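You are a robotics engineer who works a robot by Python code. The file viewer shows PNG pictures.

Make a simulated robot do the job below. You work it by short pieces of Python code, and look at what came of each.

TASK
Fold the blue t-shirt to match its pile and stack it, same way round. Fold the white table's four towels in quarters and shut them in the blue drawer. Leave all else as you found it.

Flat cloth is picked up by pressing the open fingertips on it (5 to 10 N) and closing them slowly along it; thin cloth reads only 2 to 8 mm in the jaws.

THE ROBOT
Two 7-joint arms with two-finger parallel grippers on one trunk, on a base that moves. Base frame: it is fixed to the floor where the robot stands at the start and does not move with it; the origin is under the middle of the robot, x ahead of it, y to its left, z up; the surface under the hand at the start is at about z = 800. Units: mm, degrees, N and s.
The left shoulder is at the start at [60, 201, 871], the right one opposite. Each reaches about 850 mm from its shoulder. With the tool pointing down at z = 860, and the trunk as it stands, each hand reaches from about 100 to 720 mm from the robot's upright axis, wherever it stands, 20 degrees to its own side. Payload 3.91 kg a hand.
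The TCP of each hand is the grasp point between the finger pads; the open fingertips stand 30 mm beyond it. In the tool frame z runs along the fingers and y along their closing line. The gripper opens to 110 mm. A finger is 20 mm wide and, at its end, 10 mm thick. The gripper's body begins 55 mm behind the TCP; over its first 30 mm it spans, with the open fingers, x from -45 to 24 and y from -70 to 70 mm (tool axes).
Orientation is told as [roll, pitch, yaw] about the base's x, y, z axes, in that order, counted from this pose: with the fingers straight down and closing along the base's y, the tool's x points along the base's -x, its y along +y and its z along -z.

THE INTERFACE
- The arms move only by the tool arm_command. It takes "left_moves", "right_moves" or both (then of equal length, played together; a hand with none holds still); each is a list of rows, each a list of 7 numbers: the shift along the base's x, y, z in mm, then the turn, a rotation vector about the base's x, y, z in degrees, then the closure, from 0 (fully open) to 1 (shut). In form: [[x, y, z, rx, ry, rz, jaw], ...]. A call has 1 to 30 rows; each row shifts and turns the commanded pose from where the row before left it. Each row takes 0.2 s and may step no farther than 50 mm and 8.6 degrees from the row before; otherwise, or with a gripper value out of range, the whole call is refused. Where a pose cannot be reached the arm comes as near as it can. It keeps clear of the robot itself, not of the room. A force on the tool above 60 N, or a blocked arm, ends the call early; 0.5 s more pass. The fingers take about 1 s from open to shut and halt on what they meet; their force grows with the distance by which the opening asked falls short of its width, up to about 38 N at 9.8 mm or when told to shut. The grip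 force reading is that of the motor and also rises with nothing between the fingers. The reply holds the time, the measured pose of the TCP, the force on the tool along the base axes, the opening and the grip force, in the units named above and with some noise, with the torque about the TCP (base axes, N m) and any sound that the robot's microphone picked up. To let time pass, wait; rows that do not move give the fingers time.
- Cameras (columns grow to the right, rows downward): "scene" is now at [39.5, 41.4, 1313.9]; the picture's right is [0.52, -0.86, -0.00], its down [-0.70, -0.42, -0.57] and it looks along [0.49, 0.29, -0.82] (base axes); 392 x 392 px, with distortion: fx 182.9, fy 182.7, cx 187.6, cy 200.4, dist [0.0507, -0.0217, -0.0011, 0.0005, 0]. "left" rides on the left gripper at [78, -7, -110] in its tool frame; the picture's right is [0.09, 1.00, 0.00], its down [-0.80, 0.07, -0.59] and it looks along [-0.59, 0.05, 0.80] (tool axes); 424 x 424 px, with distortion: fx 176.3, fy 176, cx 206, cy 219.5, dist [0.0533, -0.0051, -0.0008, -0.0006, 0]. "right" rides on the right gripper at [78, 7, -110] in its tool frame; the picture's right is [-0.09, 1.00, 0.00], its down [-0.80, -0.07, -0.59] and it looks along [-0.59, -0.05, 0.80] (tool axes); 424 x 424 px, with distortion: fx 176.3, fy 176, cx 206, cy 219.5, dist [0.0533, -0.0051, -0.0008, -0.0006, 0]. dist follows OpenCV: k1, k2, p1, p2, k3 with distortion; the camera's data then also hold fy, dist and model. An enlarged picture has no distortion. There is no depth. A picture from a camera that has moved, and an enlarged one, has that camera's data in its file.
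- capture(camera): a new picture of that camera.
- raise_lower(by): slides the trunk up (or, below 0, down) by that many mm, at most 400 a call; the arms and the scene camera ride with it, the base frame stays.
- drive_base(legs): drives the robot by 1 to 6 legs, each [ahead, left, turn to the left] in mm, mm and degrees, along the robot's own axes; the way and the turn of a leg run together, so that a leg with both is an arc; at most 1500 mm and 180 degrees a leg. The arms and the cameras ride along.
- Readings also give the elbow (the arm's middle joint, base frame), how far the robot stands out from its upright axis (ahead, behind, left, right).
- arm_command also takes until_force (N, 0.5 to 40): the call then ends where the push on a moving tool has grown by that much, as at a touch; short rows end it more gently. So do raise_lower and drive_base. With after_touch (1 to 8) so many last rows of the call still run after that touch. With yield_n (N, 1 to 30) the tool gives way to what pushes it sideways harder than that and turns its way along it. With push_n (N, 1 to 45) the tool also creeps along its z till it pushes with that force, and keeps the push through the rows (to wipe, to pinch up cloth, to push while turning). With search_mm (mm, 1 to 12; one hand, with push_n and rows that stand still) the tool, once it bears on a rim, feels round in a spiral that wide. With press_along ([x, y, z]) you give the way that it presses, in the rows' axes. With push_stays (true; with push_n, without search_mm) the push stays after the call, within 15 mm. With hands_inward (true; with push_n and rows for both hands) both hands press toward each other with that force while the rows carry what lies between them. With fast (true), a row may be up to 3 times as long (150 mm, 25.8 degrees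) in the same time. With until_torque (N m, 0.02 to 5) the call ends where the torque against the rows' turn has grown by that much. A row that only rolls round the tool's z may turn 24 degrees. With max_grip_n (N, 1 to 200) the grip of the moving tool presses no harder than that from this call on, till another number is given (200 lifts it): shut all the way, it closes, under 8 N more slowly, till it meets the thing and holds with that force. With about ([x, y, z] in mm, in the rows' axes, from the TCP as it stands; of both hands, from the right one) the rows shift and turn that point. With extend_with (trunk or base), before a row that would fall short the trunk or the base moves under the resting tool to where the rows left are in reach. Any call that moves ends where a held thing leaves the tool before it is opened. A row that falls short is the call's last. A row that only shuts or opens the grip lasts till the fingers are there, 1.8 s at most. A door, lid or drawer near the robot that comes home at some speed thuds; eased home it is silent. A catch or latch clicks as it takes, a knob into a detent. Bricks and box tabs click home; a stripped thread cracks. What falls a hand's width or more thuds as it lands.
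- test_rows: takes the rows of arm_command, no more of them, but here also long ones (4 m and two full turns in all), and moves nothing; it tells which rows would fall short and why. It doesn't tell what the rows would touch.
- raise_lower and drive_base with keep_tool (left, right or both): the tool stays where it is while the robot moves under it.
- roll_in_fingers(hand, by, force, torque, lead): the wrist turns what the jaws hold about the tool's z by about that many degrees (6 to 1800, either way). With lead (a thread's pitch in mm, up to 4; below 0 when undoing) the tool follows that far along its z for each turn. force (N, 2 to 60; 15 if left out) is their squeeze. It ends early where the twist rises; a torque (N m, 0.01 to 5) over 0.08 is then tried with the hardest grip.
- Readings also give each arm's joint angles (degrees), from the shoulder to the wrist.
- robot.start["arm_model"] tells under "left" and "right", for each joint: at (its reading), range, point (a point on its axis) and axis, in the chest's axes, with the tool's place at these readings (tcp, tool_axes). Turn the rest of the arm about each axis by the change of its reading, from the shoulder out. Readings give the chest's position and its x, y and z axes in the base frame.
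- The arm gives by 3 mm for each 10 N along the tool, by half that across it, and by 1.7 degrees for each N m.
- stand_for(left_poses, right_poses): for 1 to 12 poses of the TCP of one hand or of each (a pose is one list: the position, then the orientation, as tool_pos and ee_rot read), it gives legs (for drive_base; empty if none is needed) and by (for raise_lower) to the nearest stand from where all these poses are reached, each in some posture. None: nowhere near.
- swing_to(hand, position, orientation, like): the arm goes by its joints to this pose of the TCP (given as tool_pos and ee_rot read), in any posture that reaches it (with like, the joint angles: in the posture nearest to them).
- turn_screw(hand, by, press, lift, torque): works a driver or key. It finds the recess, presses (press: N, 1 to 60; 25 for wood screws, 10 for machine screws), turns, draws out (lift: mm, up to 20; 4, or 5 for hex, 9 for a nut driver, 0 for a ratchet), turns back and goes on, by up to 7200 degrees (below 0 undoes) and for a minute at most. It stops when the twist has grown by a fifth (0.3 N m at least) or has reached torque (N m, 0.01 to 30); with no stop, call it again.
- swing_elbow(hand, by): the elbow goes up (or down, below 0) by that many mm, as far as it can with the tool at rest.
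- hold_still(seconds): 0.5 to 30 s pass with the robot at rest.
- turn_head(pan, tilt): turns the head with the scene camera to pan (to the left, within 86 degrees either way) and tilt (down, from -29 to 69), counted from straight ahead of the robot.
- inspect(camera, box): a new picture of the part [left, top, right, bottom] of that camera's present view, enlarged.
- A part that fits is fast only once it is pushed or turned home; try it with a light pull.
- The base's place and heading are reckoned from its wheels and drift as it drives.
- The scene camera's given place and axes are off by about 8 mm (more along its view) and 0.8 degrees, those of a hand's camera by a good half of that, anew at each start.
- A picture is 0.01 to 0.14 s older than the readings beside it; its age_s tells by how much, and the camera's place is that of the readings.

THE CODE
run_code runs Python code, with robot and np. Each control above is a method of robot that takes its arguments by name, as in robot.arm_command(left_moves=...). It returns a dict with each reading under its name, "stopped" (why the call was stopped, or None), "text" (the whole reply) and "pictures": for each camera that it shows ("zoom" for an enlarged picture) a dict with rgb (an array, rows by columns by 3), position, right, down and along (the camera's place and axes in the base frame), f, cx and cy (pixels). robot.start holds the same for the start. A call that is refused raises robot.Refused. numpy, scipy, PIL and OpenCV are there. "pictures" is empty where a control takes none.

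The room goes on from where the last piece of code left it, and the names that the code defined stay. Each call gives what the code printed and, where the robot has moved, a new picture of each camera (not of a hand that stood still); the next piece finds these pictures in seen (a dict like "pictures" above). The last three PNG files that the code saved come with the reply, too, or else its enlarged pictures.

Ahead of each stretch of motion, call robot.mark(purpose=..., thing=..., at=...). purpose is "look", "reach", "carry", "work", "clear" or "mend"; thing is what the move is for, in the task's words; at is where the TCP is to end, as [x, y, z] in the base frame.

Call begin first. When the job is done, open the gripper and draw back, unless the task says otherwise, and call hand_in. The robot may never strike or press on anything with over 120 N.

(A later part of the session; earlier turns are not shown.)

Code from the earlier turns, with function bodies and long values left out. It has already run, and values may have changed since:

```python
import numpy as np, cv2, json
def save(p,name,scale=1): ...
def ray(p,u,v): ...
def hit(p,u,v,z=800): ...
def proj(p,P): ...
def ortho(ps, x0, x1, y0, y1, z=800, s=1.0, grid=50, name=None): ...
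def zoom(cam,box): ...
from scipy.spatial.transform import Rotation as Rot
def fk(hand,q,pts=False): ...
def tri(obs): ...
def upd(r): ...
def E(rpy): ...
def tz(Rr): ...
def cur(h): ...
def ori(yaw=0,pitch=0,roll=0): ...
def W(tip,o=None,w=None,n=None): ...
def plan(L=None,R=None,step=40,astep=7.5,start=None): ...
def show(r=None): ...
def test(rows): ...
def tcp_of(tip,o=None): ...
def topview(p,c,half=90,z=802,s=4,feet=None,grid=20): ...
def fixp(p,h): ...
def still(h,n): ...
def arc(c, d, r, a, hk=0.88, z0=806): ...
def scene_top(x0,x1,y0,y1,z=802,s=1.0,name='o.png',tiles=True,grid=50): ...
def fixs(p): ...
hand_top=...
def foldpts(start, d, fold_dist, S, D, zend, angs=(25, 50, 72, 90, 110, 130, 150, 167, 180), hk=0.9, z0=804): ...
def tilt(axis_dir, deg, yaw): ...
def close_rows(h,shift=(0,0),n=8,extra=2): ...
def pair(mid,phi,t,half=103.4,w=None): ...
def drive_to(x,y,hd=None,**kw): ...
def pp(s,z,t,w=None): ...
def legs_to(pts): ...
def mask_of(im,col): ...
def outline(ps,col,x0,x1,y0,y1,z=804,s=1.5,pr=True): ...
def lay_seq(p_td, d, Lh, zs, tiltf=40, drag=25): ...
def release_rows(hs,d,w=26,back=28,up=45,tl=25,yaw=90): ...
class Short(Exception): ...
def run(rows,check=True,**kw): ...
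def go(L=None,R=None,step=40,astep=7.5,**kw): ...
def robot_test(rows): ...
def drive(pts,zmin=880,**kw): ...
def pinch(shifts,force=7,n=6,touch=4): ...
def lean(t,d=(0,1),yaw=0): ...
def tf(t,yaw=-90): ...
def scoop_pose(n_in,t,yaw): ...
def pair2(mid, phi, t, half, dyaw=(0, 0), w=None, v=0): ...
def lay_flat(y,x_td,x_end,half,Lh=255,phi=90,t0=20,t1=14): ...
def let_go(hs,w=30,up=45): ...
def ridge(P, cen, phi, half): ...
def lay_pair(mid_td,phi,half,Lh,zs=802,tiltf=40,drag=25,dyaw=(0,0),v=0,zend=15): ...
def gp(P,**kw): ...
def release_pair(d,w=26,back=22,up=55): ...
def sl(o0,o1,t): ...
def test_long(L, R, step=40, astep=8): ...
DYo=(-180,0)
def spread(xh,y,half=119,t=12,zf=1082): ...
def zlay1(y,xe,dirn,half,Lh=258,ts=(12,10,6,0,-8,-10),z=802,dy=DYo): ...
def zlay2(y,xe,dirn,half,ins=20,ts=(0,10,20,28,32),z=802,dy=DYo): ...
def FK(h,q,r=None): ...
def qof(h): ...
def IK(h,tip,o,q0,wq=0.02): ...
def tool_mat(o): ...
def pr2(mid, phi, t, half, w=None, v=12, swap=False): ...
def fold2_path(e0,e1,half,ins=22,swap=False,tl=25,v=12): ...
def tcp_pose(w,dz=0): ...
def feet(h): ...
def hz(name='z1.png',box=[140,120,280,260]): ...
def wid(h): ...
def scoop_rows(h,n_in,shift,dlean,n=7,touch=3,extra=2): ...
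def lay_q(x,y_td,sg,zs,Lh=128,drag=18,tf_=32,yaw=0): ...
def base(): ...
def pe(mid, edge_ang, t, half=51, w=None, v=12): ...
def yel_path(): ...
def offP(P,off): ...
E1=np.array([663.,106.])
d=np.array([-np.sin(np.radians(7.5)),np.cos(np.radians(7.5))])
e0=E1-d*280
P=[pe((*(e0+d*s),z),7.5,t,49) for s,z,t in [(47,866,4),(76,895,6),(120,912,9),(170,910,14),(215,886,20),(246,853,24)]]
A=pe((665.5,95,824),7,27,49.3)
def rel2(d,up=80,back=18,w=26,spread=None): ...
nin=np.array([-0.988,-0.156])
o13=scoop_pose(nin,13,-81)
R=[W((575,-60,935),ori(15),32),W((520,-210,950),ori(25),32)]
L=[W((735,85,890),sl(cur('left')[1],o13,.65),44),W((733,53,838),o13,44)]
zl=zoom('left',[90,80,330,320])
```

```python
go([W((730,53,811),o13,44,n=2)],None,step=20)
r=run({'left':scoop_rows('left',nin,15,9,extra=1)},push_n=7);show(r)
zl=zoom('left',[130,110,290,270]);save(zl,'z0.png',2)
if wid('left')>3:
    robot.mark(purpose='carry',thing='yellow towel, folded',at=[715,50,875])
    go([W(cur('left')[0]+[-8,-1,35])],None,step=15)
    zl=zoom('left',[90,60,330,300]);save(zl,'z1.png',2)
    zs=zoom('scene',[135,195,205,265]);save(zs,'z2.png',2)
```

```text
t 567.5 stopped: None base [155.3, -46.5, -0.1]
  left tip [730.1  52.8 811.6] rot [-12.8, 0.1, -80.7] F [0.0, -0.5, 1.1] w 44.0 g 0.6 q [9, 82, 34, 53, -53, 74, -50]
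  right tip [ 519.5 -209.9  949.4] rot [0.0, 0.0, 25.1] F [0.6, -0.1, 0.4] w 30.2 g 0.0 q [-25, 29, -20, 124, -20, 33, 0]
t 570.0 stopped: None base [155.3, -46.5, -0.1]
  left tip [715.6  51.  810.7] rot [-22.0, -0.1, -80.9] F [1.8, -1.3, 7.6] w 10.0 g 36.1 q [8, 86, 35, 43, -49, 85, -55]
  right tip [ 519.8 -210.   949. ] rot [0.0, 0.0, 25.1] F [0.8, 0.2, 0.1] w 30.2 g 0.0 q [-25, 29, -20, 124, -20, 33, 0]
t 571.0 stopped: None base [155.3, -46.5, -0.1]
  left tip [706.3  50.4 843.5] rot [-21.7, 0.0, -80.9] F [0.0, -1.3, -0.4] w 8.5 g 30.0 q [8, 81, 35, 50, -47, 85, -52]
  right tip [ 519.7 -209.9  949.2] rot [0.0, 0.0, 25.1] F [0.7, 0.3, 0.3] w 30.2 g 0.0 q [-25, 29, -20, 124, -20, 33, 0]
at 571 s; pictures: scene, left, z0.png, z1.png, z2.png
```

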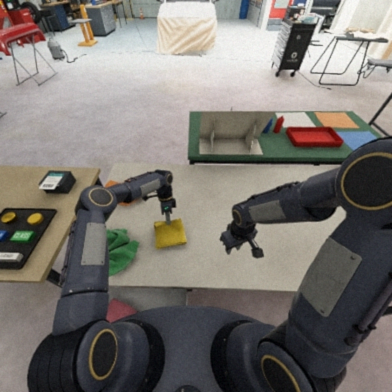

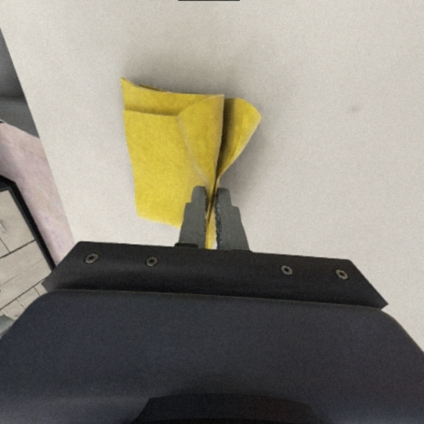

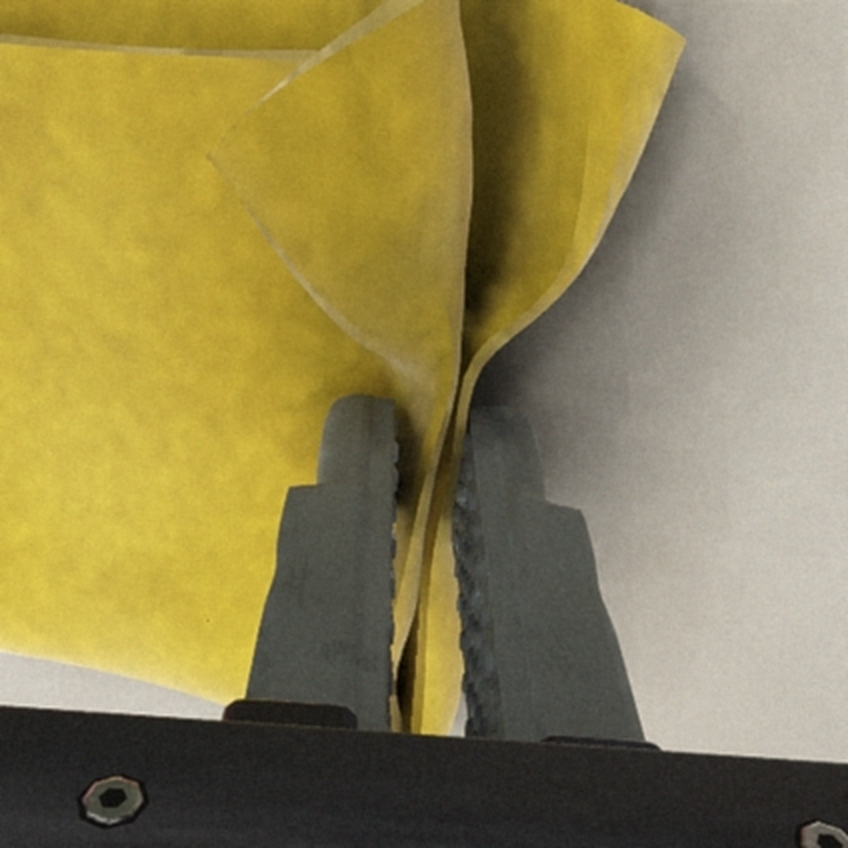

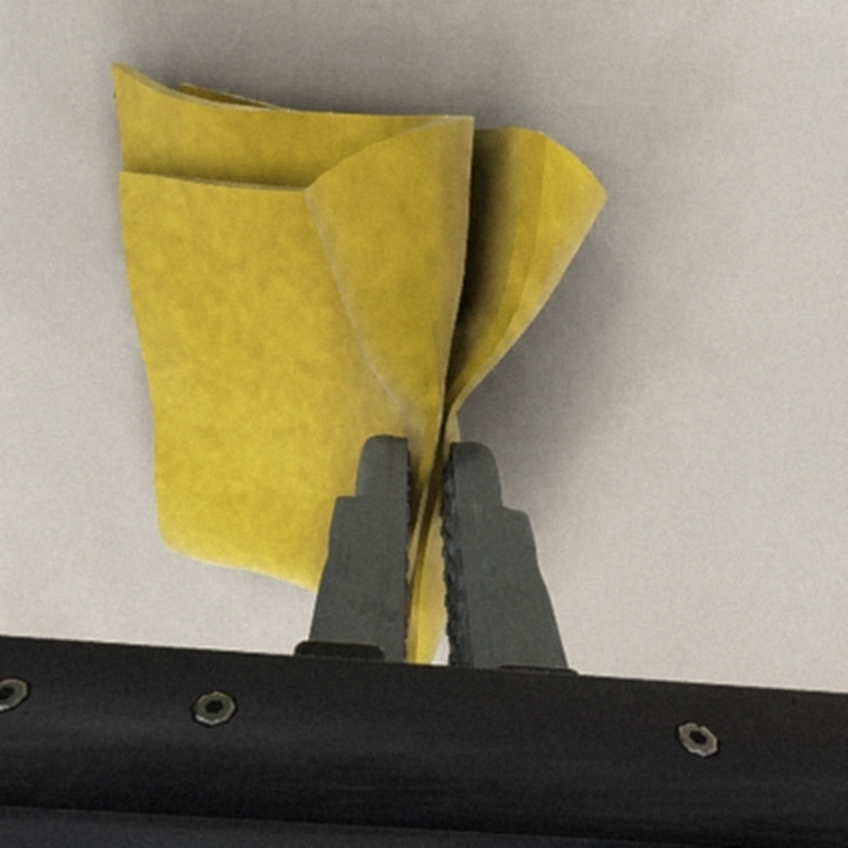

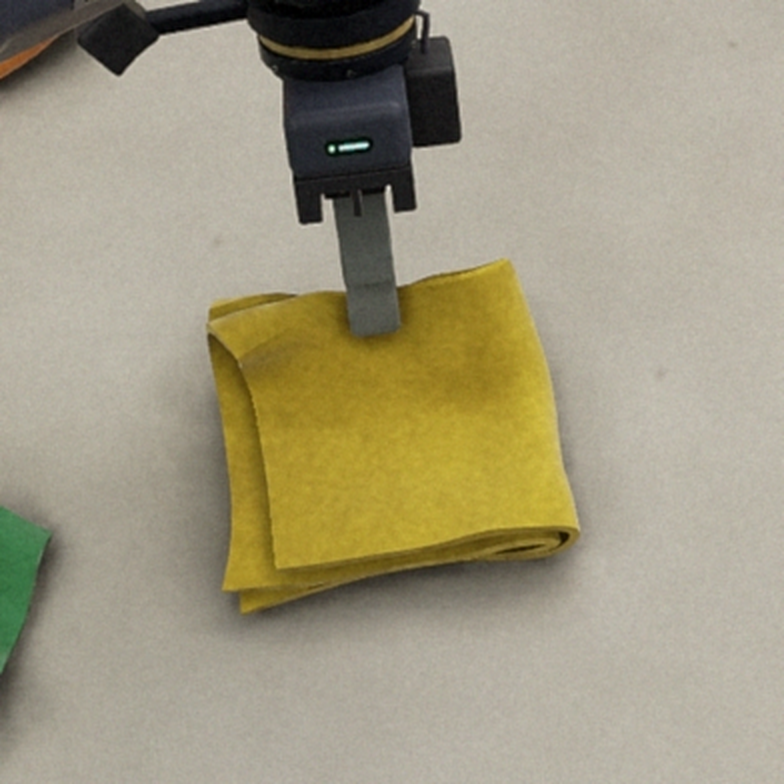

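```python
def lay_q2(p_td,yaw,sg,zs,Lh=128,drag=12,tf_=32,zend=20):
    d=Rot.from_euler('z',yaw,degrees=True).apply([0,sg,0])[:2];tot=Lh-4+drag
    prof=[(0,Lh+18,0),(4,Lh-2,3),(24,Lh-13,9),(.52*tot,.66*Lh,.55*tf_),(.82*tot,.34*Lh,.85*tf_),(tot,zend,tf_)]
    return [W((*(np.array(p_td)+d*s),zs+z),tilt(d,t,yaw)) for s,z,t in prof],d
b=base()
Q,dq=lay_q2((300,-6),-10,1,644,Lh=126,drag=10)
Lw=[W((680,46,885),scoop_pose(nin,14,-81)),W((640,35,928),scoop_pose(nin,6,-76)),W((590,10,960),ori(-58)),W((b[0]+310,b[1]+10,958),ori(-12))]
Rw=[W(None),W(None),W((530,-270,965),ori(25)),W((540,-340,990),ori(25))]
for by in (0,40):
    off=np.array([b[0]-28,b[1]-by,0])
    print(by,test_long(Lw+[W(w['tip']+off,w['o']) for w in Q],Rw+[W(None)]*len(Q))[:400])
go(Lw,Rw,step=30,astep=7)
drive([(26,10,0)])
scene_top(200,480,-80,420,z=646,s=2)
```

```text
0 left hand would fall short: row 5, 6, 7, 8, 9, 10 (row 5: the arm would meet the robot's body; short by 44.0 mm and 1.0 degrees; another posture of the arm reaches the last pose; with extend_with the robot looks for a place from which the rows are in reach)
40 left hand would fall short: row 5, 6, 7, 8, 9, 10 (row 5: the arm would meet the robot's body; short by 46.0 mm and 1.0 degrees; another posture of the arm reaches the last pose; with extend_with the robot looks for a place from which the rows are in reach)
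t 574.6 stopped: None base [155.3, -46.5, -0.1]
  left tip [465.3 -36.7 958.1] rot [-0.2, 0.1, -12.2] F [-0.2, -0.2, -0.1] w 8.2 g 29.9 q [-17, 40, 26, 122, -47, 46, 67]
  right tip [ 540.  -340.5  991. ] rot [0.1, 0.0, 25.1] F [0.3, 0.5, -0.3] w 30.2 g 0.0 q [-7, 19, -21, 116, -19, 44, -24]
t 576.4 stopped: None base [27.2, 8.7, 0.0]
  left tip [338.1  19.6 958.2] rot [-0.1, 0.1, -12.1] F [-0.4, 0.0, -0.1] w 8.2 g 29.4 q [-17, 40, 26, 122, -47, 46, 68]
  right tip [ 412.3 -284.1  991.2] rot [0.1, 0.0, 25.0] F [0.4, 0.2, -0.2] w 30.2 g 0.1 q [-7, 19, -21, 116, -19, 44, -24]
at 577 s; pictures: scene, right, left, o.png
```

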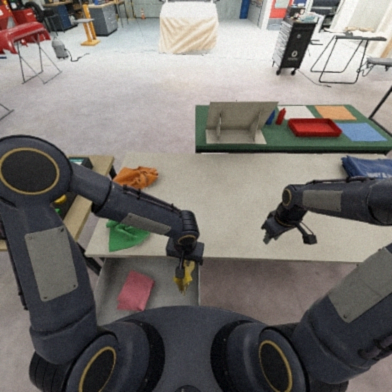

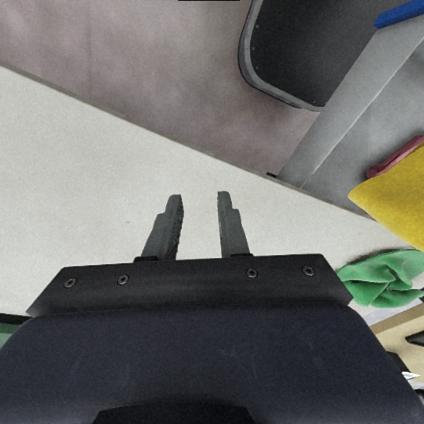

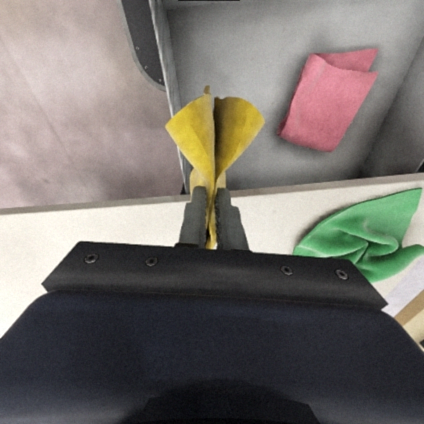

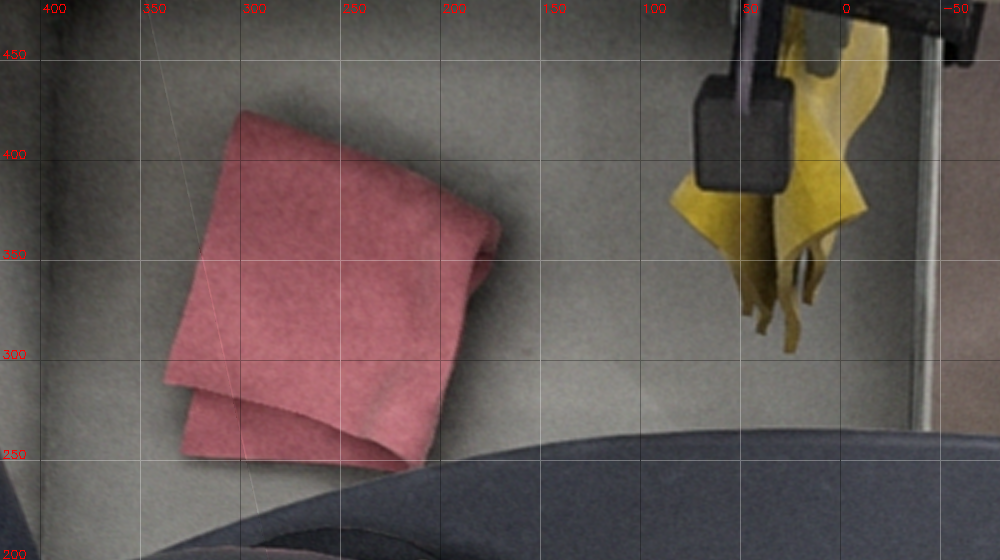

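```python
robot.mark(purpose='carry',thing='yellow towel, folded',at=[335,145,690])
Q,dq=lay_q2((322,4),-6,1,644,Lh=126,drag=6)
go([W((328,14,860),ori(-7))]+Q,None,step=28,astep=6)
zl=zoom('left',[40,40,320,320]);save(zl,'z1.png',2)
```

```text
t 581.4 stopped: None base [27.1, 8.7, 0.0]
  left tip [335.2 131.8 664.5] rot [-32.1, -0.1, -6.2] F [-0.6, -0.1, 0.4] w 8.2 g 28.9 q [35, 81, 7, 107, -143, -2, 104]
  right tip [ 412.8 -283.5  991.1] rot [0.0, 0.0, 25.0] F [0.2, 0.0, -0.3] w 30.2 g 0.1 q [-7, 19, -21, 116, -19, 43, -24]
at 581 s; pictures: scene, left, z1.png
```

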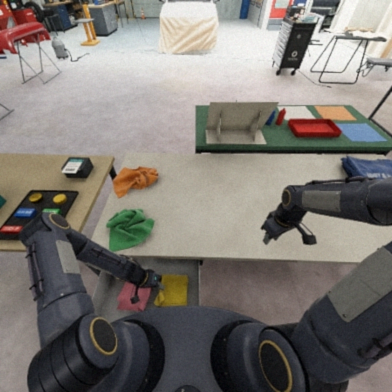

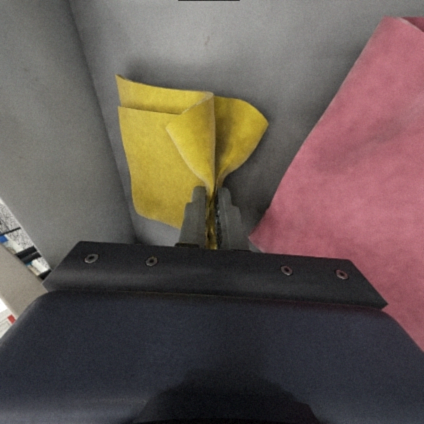

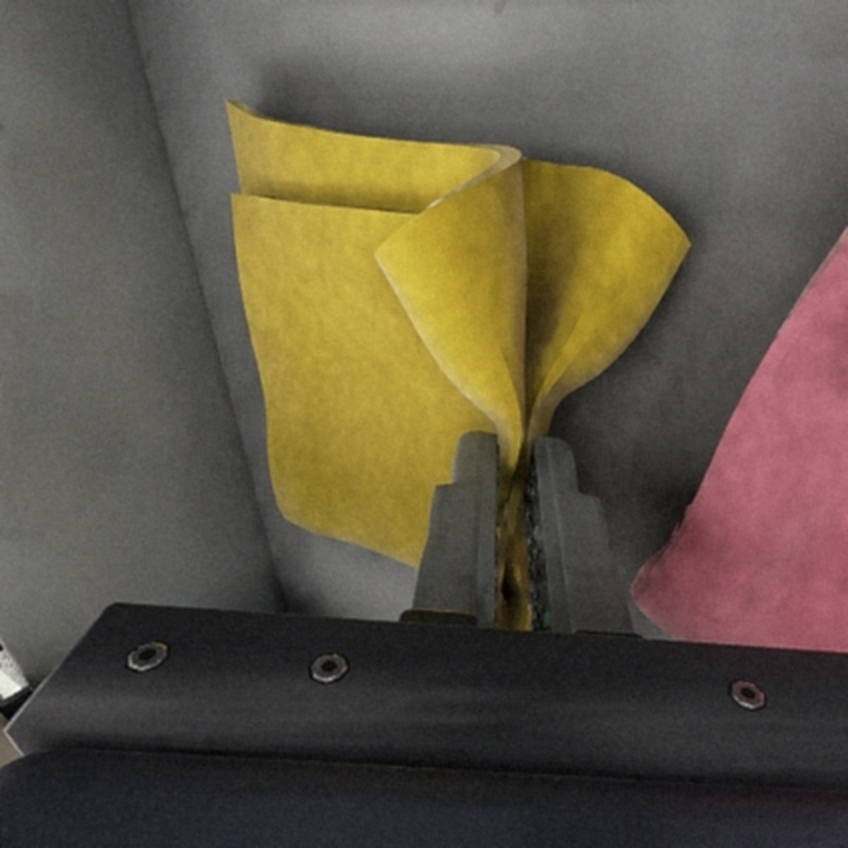

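```python
robot.mark(purpose='clear',thing='yellow towel',at=[335,150,830])
p,o=cur('left');d3=np.array([*dq,0])
L=[W(p+[0,0,1.2],None,18),W(p+[0,0,2.4],None,30),W(p+[0,0,3.6],None,30),W(p+d3*20+[0,0,18],tilt(dq,28,-6),30,n=2),W(p+d3*24+[0,0,65],tilt(dq,16,-6),32),W(p+d3*20+[0,0,135],tilt(dq,6,-8),32)]
go(L,None,step=30,astep=6)
zl=zoom('left',[60,30,400,370]);save(zl,'z1.png',2)
pl_=fixp(robot.capture(camera='left')['pictures']['left'],'left')
ortho(pl_,200,450,-50,400,z=655,s=2.5,grid=20,name='o1.png');
```

```text
t 584.7 stopped: None base [27.1, 8.7, 0.0]
  left tip [337.9 152.4 799.4] rot [-5.7, -0.3, -7.6] F [0.0, -0.2, 0.1] w 33.2 g 0.0 q [-4, 55, -5, 130, -113, 11, 107]
  right tip [ 412.7 -283.9  991. ] rot [0.1, 0.0, 25.0] F [0.5, 0.3, -0.5] w 30.2 g 0.1 q [-7, 19, -21, 116, -19, 44, -24]
at 585 s; pictures: scene, left, z1.png, o1.png
```

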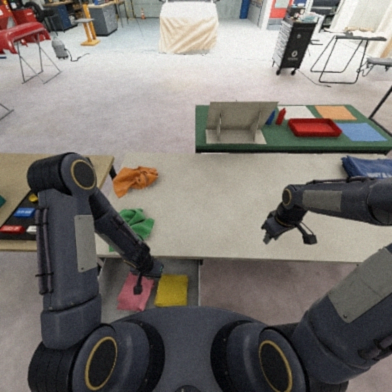

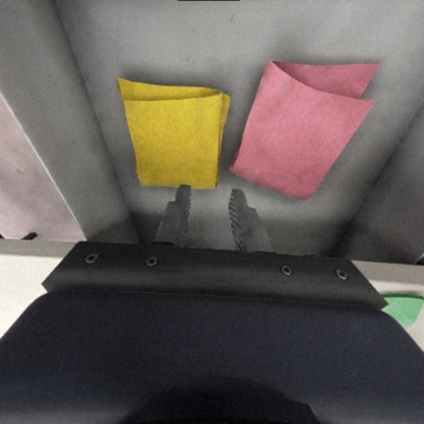

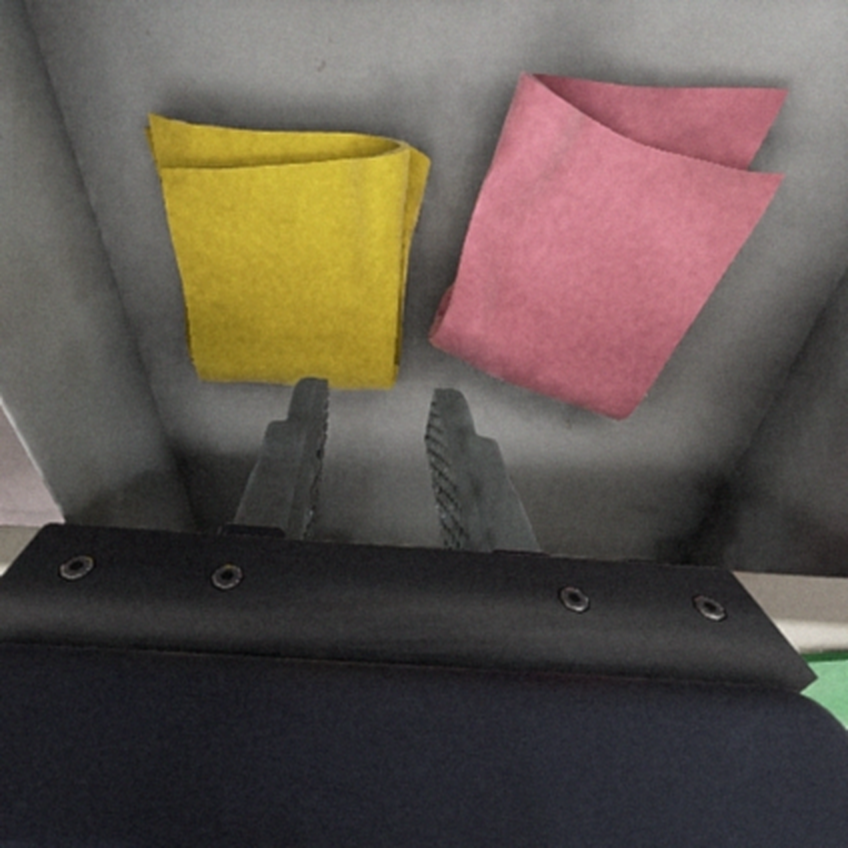

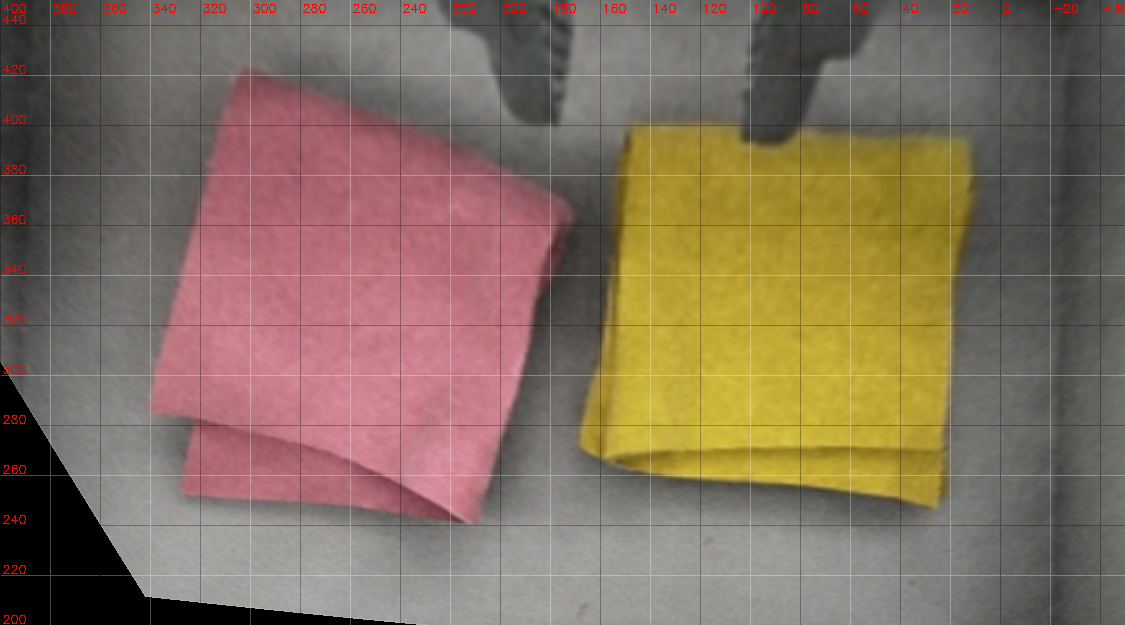

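```python
robot.mark(purpose='reach',thing='green towel',at=[465,355,900])
go([W((345,185,880),ori(-20)),W((365,235,935),ori(-40))],[W((440,-220,975),ori(40)),W((470,-150,950),ori(60))],step=40,astep=7.5)
drive([(132,135,0)])
scene_top(420,760,130,480,z=804,s=2.5)
z1=zoom('scene',[90,205,190,305]);save(z1,'z1.png',2)
zl=robot.capture(camera='left')['pictures']['left'];save(zl,'z2.png',2)
```

```text
t 586.6 stopped: None base [27.1, 8.7, 0.0]
  left tip [363.9 235.3 934.2] rot [-0.3, 0.3, -40.4] F [0.0, -0.2, 0.0] w 33.2 g 0.0 q [-49, 44, -65, 130, -142, -32, 99]
  right tip [ 470.  -149.8  950.9] rot [-0.2, 0.2, 60.2] F [0.2, 0.1, -0.3] w 30.2 g 0.1 q [-15, 36, -9, 108, -23, 41, -35]
t 588.4 stopped: None base [135.1, 136.3, 0.0]
  left tip [470.7 362.7 934. ] rot [-0.3, 0.3, -40.2] F [0.1, 0.3, 0.0] w 33.2 g 0.1 q [-49, 44, -65, 130, -142, -32, 99]
  right tip [576.8 -22.4 950.8] rot [-0.2, 0.2, 60.2] F [0.3, 0.3, -0.2] w 30.2 g 0.1 q [-15, 36, -9, 108, -23, 41, -35]
at 588 s; pictures: scene, right, left, o.png, z1.png, z2.png
```

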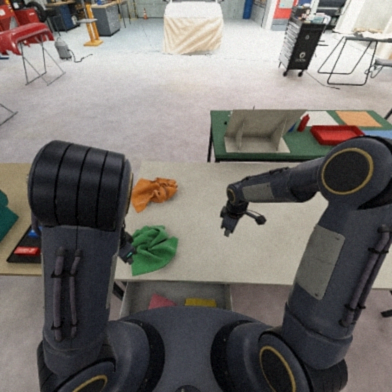

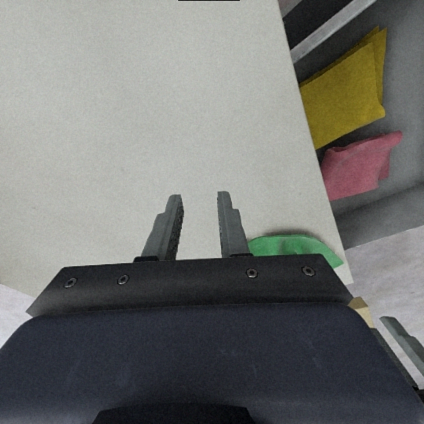

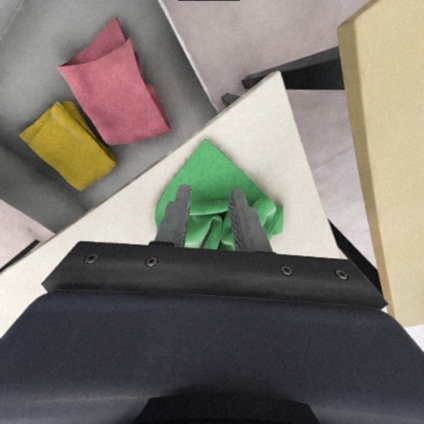

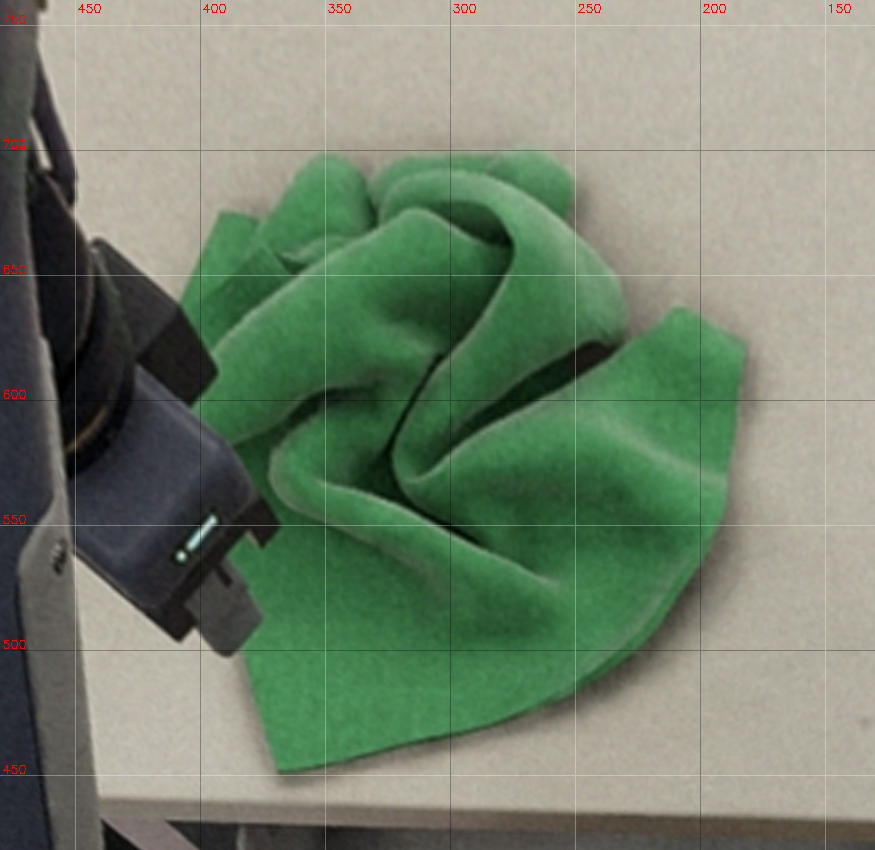

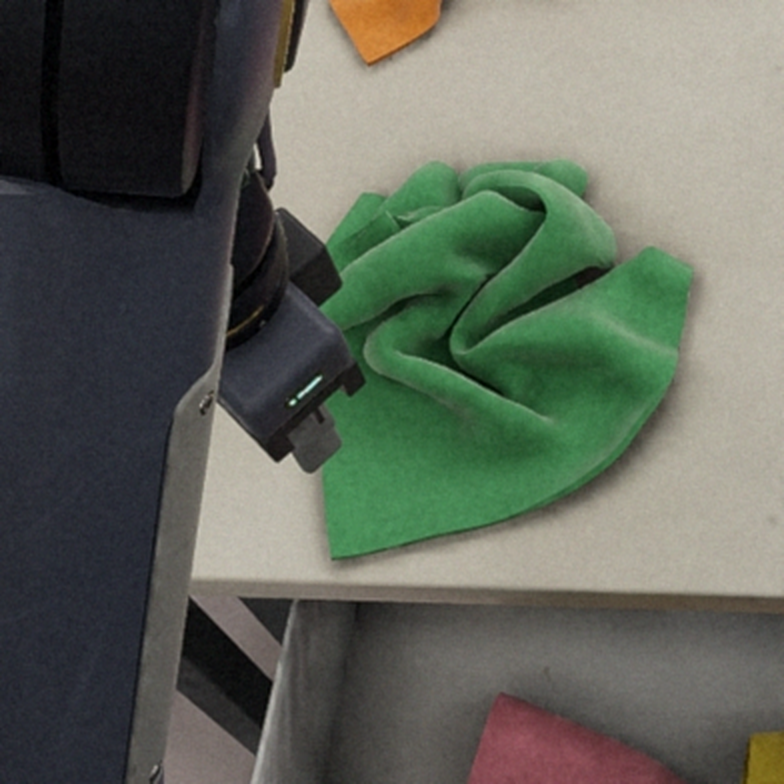

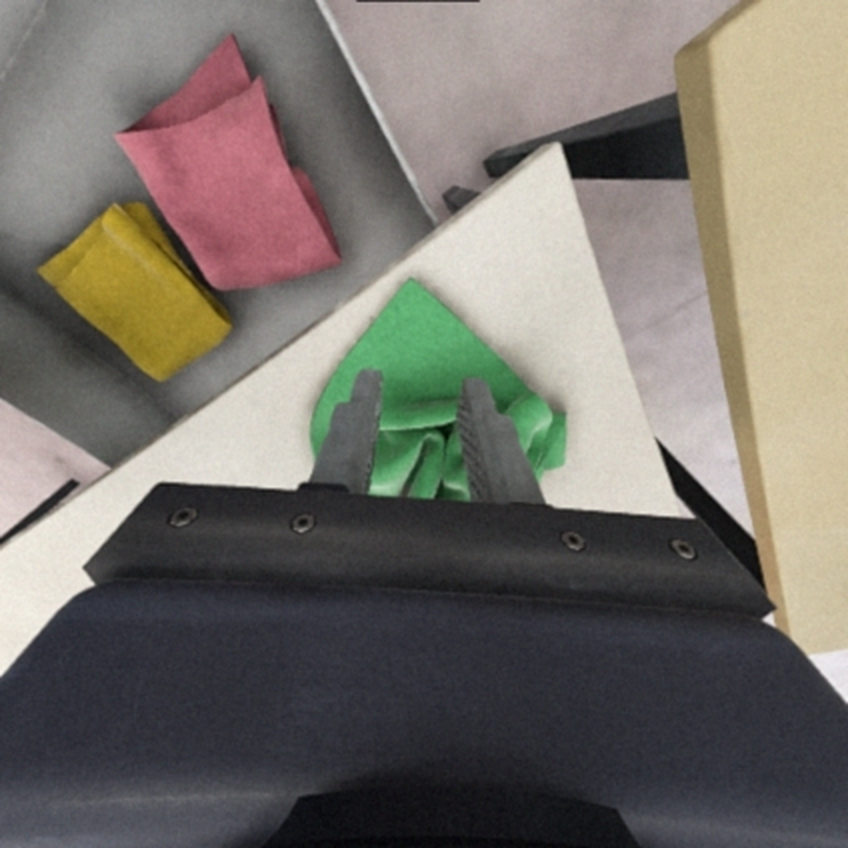

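```python
robot.mark(purpose='reach',thing='green towel: two corners',at=[535,275,840])
nA=np.array([0.98,0.19]);nB=np.array([0.12,0.99])
oA=scoop_pose(nA,3,-79);oB=scoop_pose(nB,3,173)
tA=np.array([459.,356,835]);tB=np.array([608.5,189,835])
like=IK('left',tA+[0,0,55],oA,np.array([25,45,40,120,-55,45,-20.]));print(like)
pos,rot=tcp_pose(W(tA,oA),55)
r=upd(robot.swing_to(hand='left',position=pos,orientation=rot,like=list(map(float,like[0]))));show(r)
go([W(tA+[0,0,30],oA,30),W(tA,oA,30)],[W(tB+[-5,-50,50],sl(cur('right')[1],oB,.78),30),W(tB,oB,30)],step=40,astep=8)
hand_top((475,350),(605,205),half=60,z=804,s=5,fl=[(*tA[:2],-79,30)],fr=[(*tB[:2],173,30)])
hz('z1.png',[130,110,290,270])
```

```text
(array([ 32.,  36.,  31., 134., -81.,  38., -10.]), np.float64(0.0), array([ 364.,  531., 1367.]))
t 592.5 stopped: None base [135.1, 136.3, 0.0]
  left tip [458.7 355.9 891.8] rot [3.1, -0.1, -78.8] F [-0.1, 0.1, 0.1] w 33.2 g 0.1 q [30, 35, 29, 135, -80, 37, -10]
  right tip [576.5 -22.1 951. ] rot [-0.2, 0.2, 60.2] F [0.3, 0.2, 0.1] w 30.2 g 0.0 q [-15, 36, -9, 108, -23, 41, -35]
t 596.7 stopped: None base [135.1, 136.3, 0.0]
  left tip [459.6 356.5 835.7] rot [2.9, -0.1, -79.0] F [-0.2, 0.2, 0.4] w 30.2 g 0.1 q [29, 46, 22, 132, -98, 35, 3]
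  right tip [608.3 188.  834.7] rot [-2.7, -0.3, 172.9] F [0.4, 0.4, 0.4] w 30.2 g 0.1 q [-14, 70, 17, 84, -49, 45, -111]
at 597 s; pictures: scene, right, left, o1.png, z1.png
```

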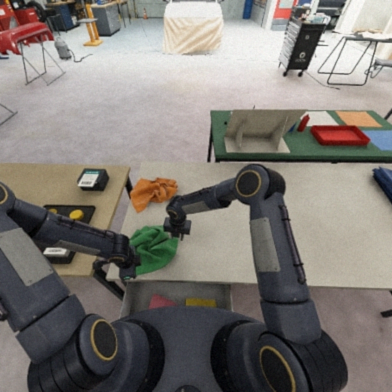

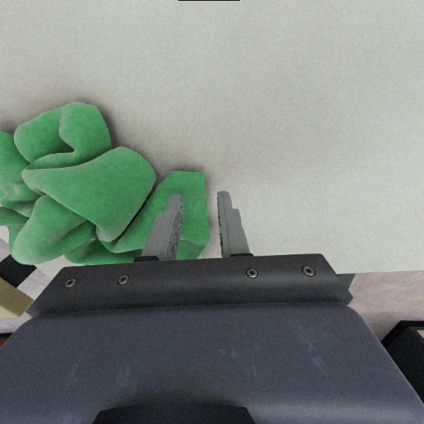

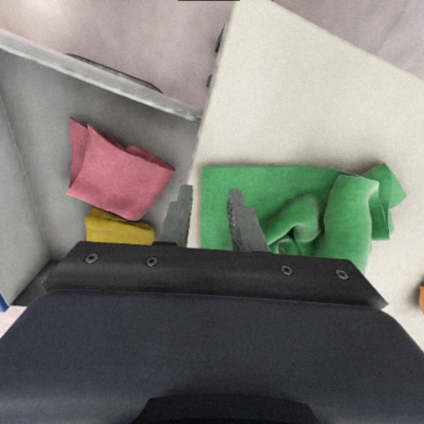

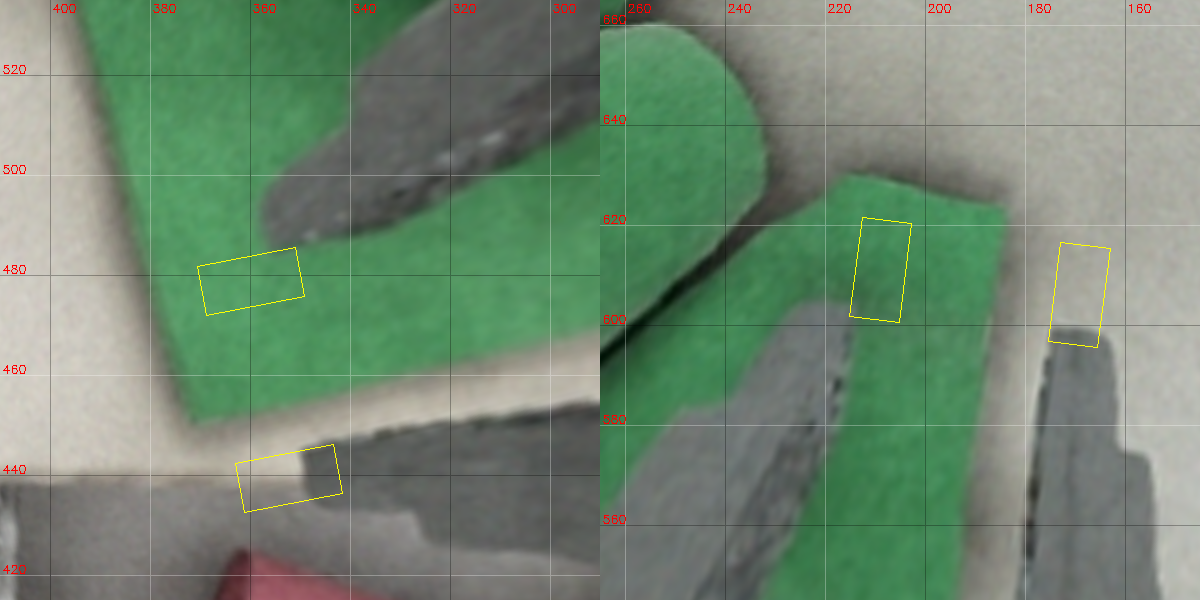

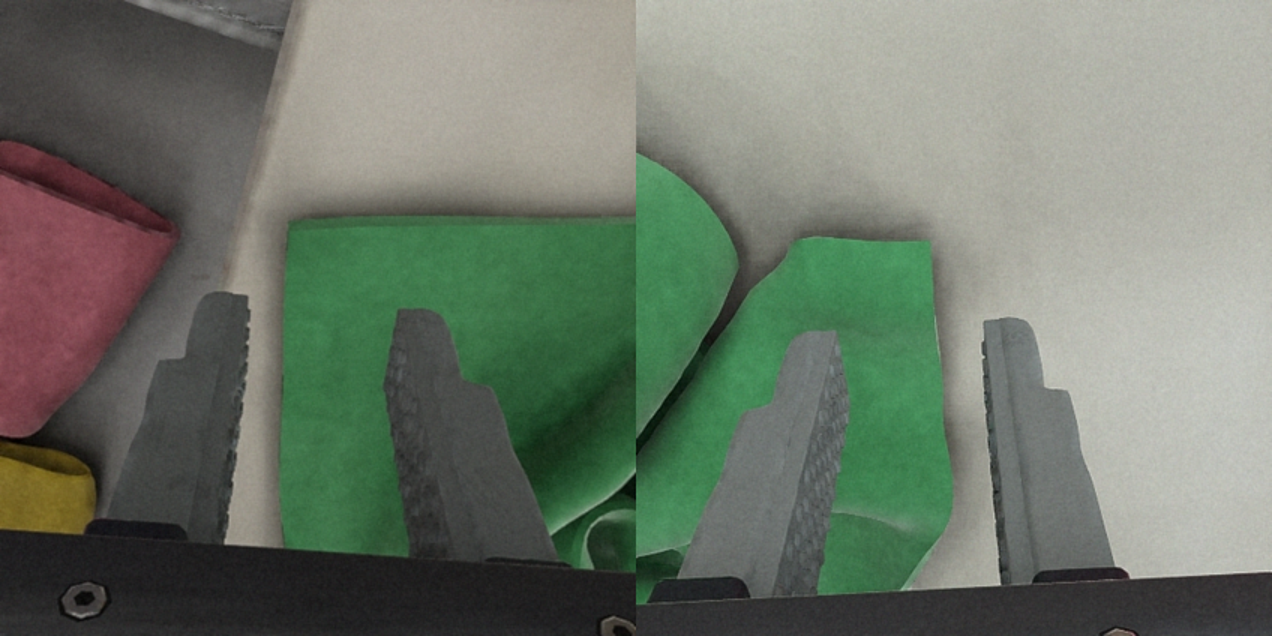

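```python
go([W((461,356,808),oA,30)],[W((607,193,809),oB,30)],step=14)
r=run({'left':scoop_rows('left',nA,12,5,n=6,touch=4,extra=1),'right':scoop_rows('right',nB,12,5,n=6,touch=4,extra=1)},push_n=7);show(r)
hz('z0.png')
if min(wid('left'),wid('right'))>1:
    robot.mark(purpose='work',thing='green towel: lift and spread',at=[520,130,1110])
    go([W(cur('left')[0]+[3,0,28])],[W(cur('right')[0]+[0,-3,28])],step=15)
    hz('z1.png',[130,110,290,270])
```

```text
t 597.6 stopped: None base [135.1, 136.3, 0.0]
  left tip [460.2 355.1 807.6] rot [3.0, 0.3, -79.0] F [-0.2, 0.1, 0.5] w 30.2 g 0.2 q [29, 52, 20, 130, -106, 36, 9]
  right tip [607.5 193.3 809.6] rot [-3.2, 0.1, 172.9] F [0.3, 0.0, 0.0] w 30.2 g 0.1 q [-15, 73, 15, 83, -50, 42, -110]
t 599.9 stopped: None base [135.1, 136.3, 0.0]
  left tip [471.6 357.1 802.8] rot [7.9, 0.5, -79.3] F [-1.3, 0.8, 6.4] w 8.2 g 8.1 q [30, 54, 21, 131, -117, 40, 18]
  right tip [608.7 204.1 803.2] rot [-8.1, 0.1, 172.9] F [0.2, -1.5, 6.8] w 8.0 g 10.6 q [-13, 74, 16, 84, -51, 37, -110]
t 600.9 stopped: None base [135.1, 136.3, 0.0]
  left tip [475.7 357.5 829.4] rot [7.7, 0.4, -79.3] F [-0.2, 0.5, 0.4] w 2.5 g 35.4 q [28, 48, 22, 132, -109, 37, 13]
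  right tip [608.7 201.9 828.8] rot [-8.0, 0.0, 172.8] F [0.8, 0.1, 0.1] w 2.5 g 37.3 q [-12, 70, 18, 86, -49, 39, -111]
at 601 s; pictures: scene, right, left, z0.png, z1.png
```

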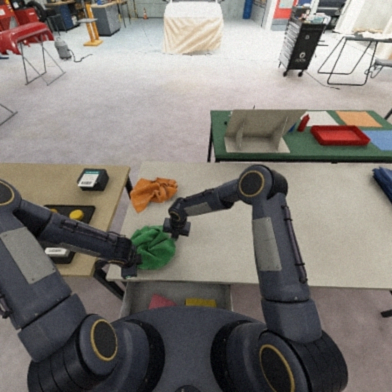

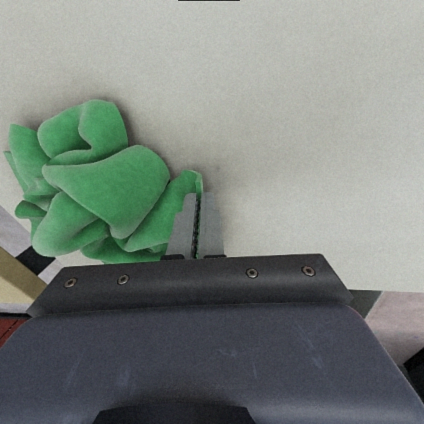

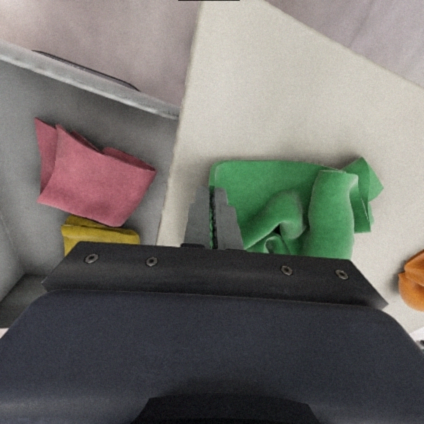

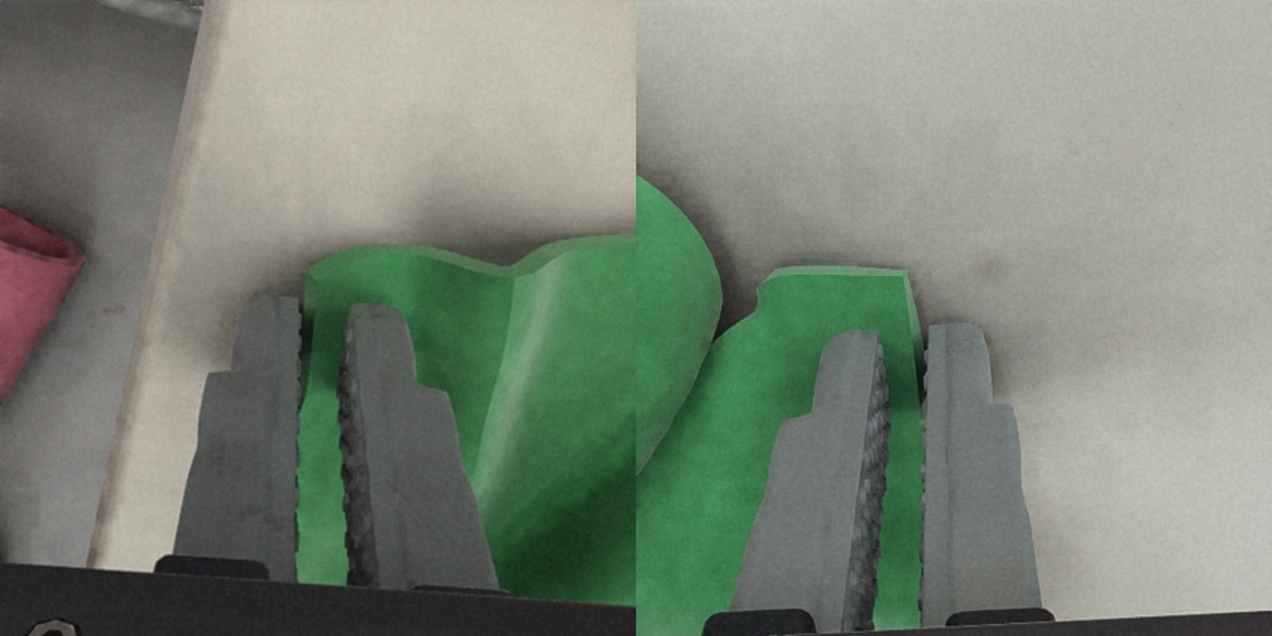

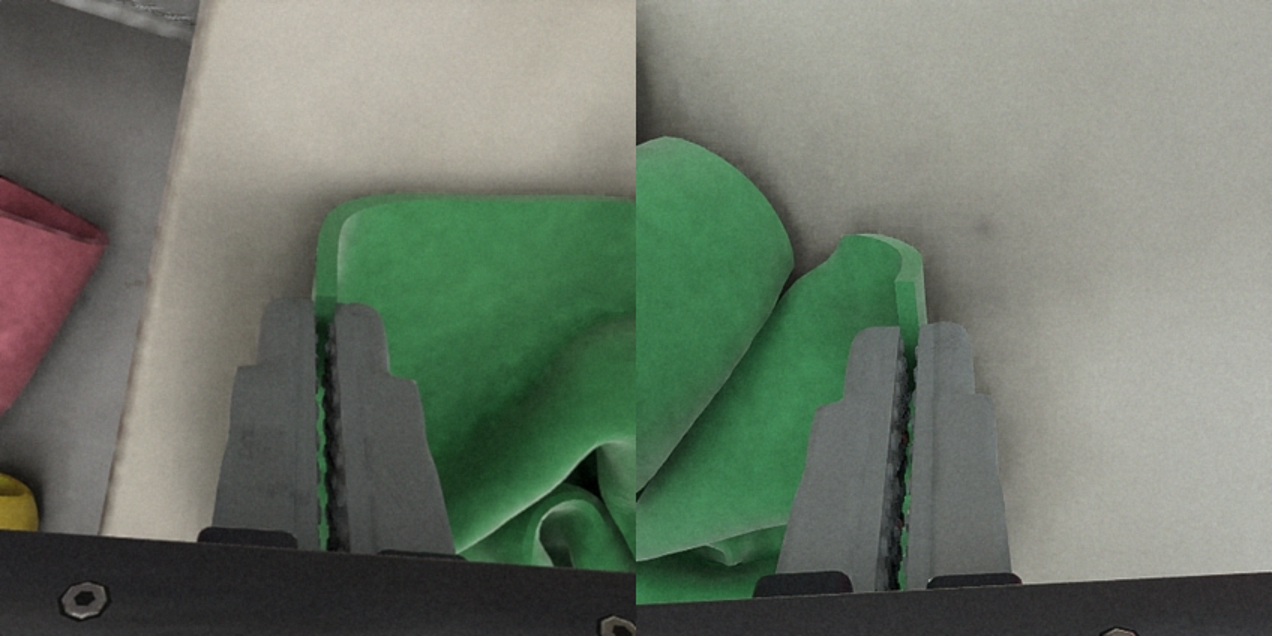

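```python
F=pair2((540,125,1097),90,12,123,DYo)
ol_=cur('left')[1];or_=cur('right')[1]
L=[W((497,345,920),sl(ol_,F[0]['o'],.3)),W((520,305,1030),sl(ol_,F[0]['o'],.7)),F[0]]
R=[W((603,150,920),sl(or_,F[1]['o'],.3)),W((572,75,1030),sl(or_,F[1]['o'],.7)),F[1]]
print([np.linalg.norm(a_['tip']-b_['tip']).round() for a_,b_ in zip(L,R)])
go(L,R,step=28,astep=7)
z1=zoom('scene',[110,170,290,350]);save(z1,'z1.png',2)
```

```text
[np.float64(222.0), np.float64(236.0), np.float64(246.0)]
t 604.6 stopped: None base [135.1, 136.3, 0.0]
  left tip [ 539.1  248.3 1096.8] rot [12.2, -0.3, -89.6] F [-0.4, 0.6, -0.2] w 2.5 g 35.3 q [15, 20, 50, 114, -44, 62, -34]
  right tip [ 540.     2.3 1097.8] rot [-12.1, 0.4, 90.3] F [0.4, 0.0, -0.7] w 2.5 g 37.9 q [-18, 12, 6, 114, -31, 54, -51]
at 605 s; pictures: scene, right, left, z1.png
```

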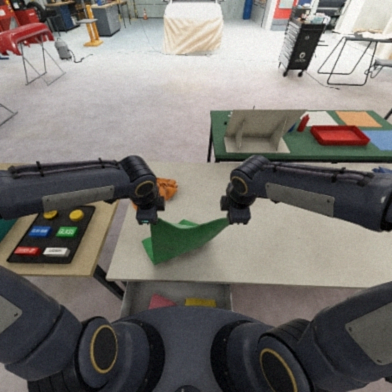

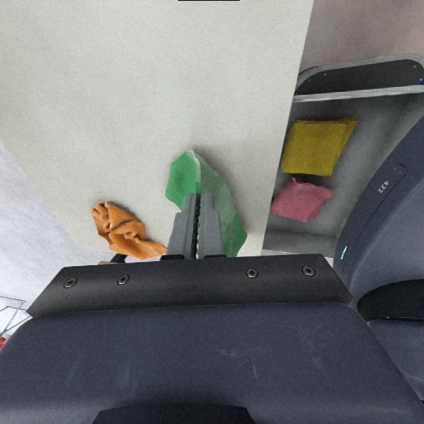

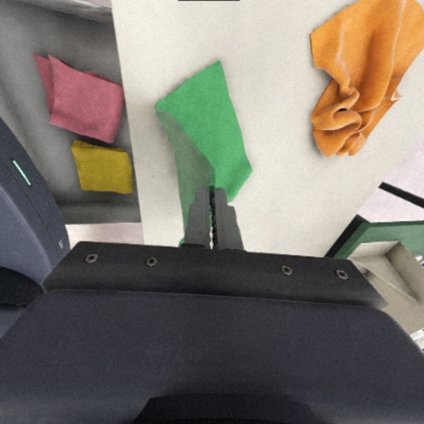

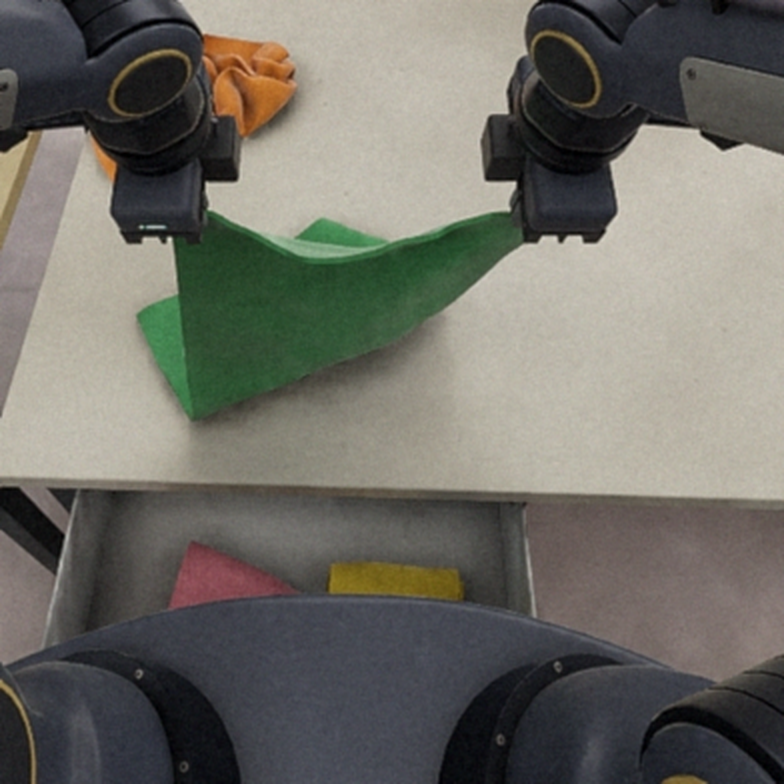

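```python
pl_=fixp(robot.capture(camera='left')['pictures']['left'],'left');pr_=fixp(robot.capture(camera='right')['pictures']['right'],'right')
save(pl_,'z2.png',2);save(pr_,'z3.png',2)
c1=hit(pl_,219,60,803);c2=hit(pl_,252,168,803);b1=hit(pl_,156,106,810)
print(c1,c2,b1,np.linalg.norm(c1-c2))
a=fixs(z1)
print(tri([(a,195/2,418/2),(pl_,156,106)]))
bb=tri([(a,195/2,418/2),(pl_,156,106)])[0]
print(np.linalg.norm(c1-bb)+np.linalg.norm(bb-np.array([539,262,1105])))
ortho(pl_,440,1100,100,500,z=804,s=1.6,grid=50,name='o1.png');
```

```text
[612.19125318 363.08946626 803.        ] [734.57769094 165.28709154 803.        ] [495.08687839 285.49266404 810.        ] 232.6031375381369
(array([496.3, 282.8, 801.3]), [array([-1. ,  0.7]), array([0.8, 1.2])])
448.38834492001627
at 605 s; pictures: z2.png, z3.png, o1.png
```

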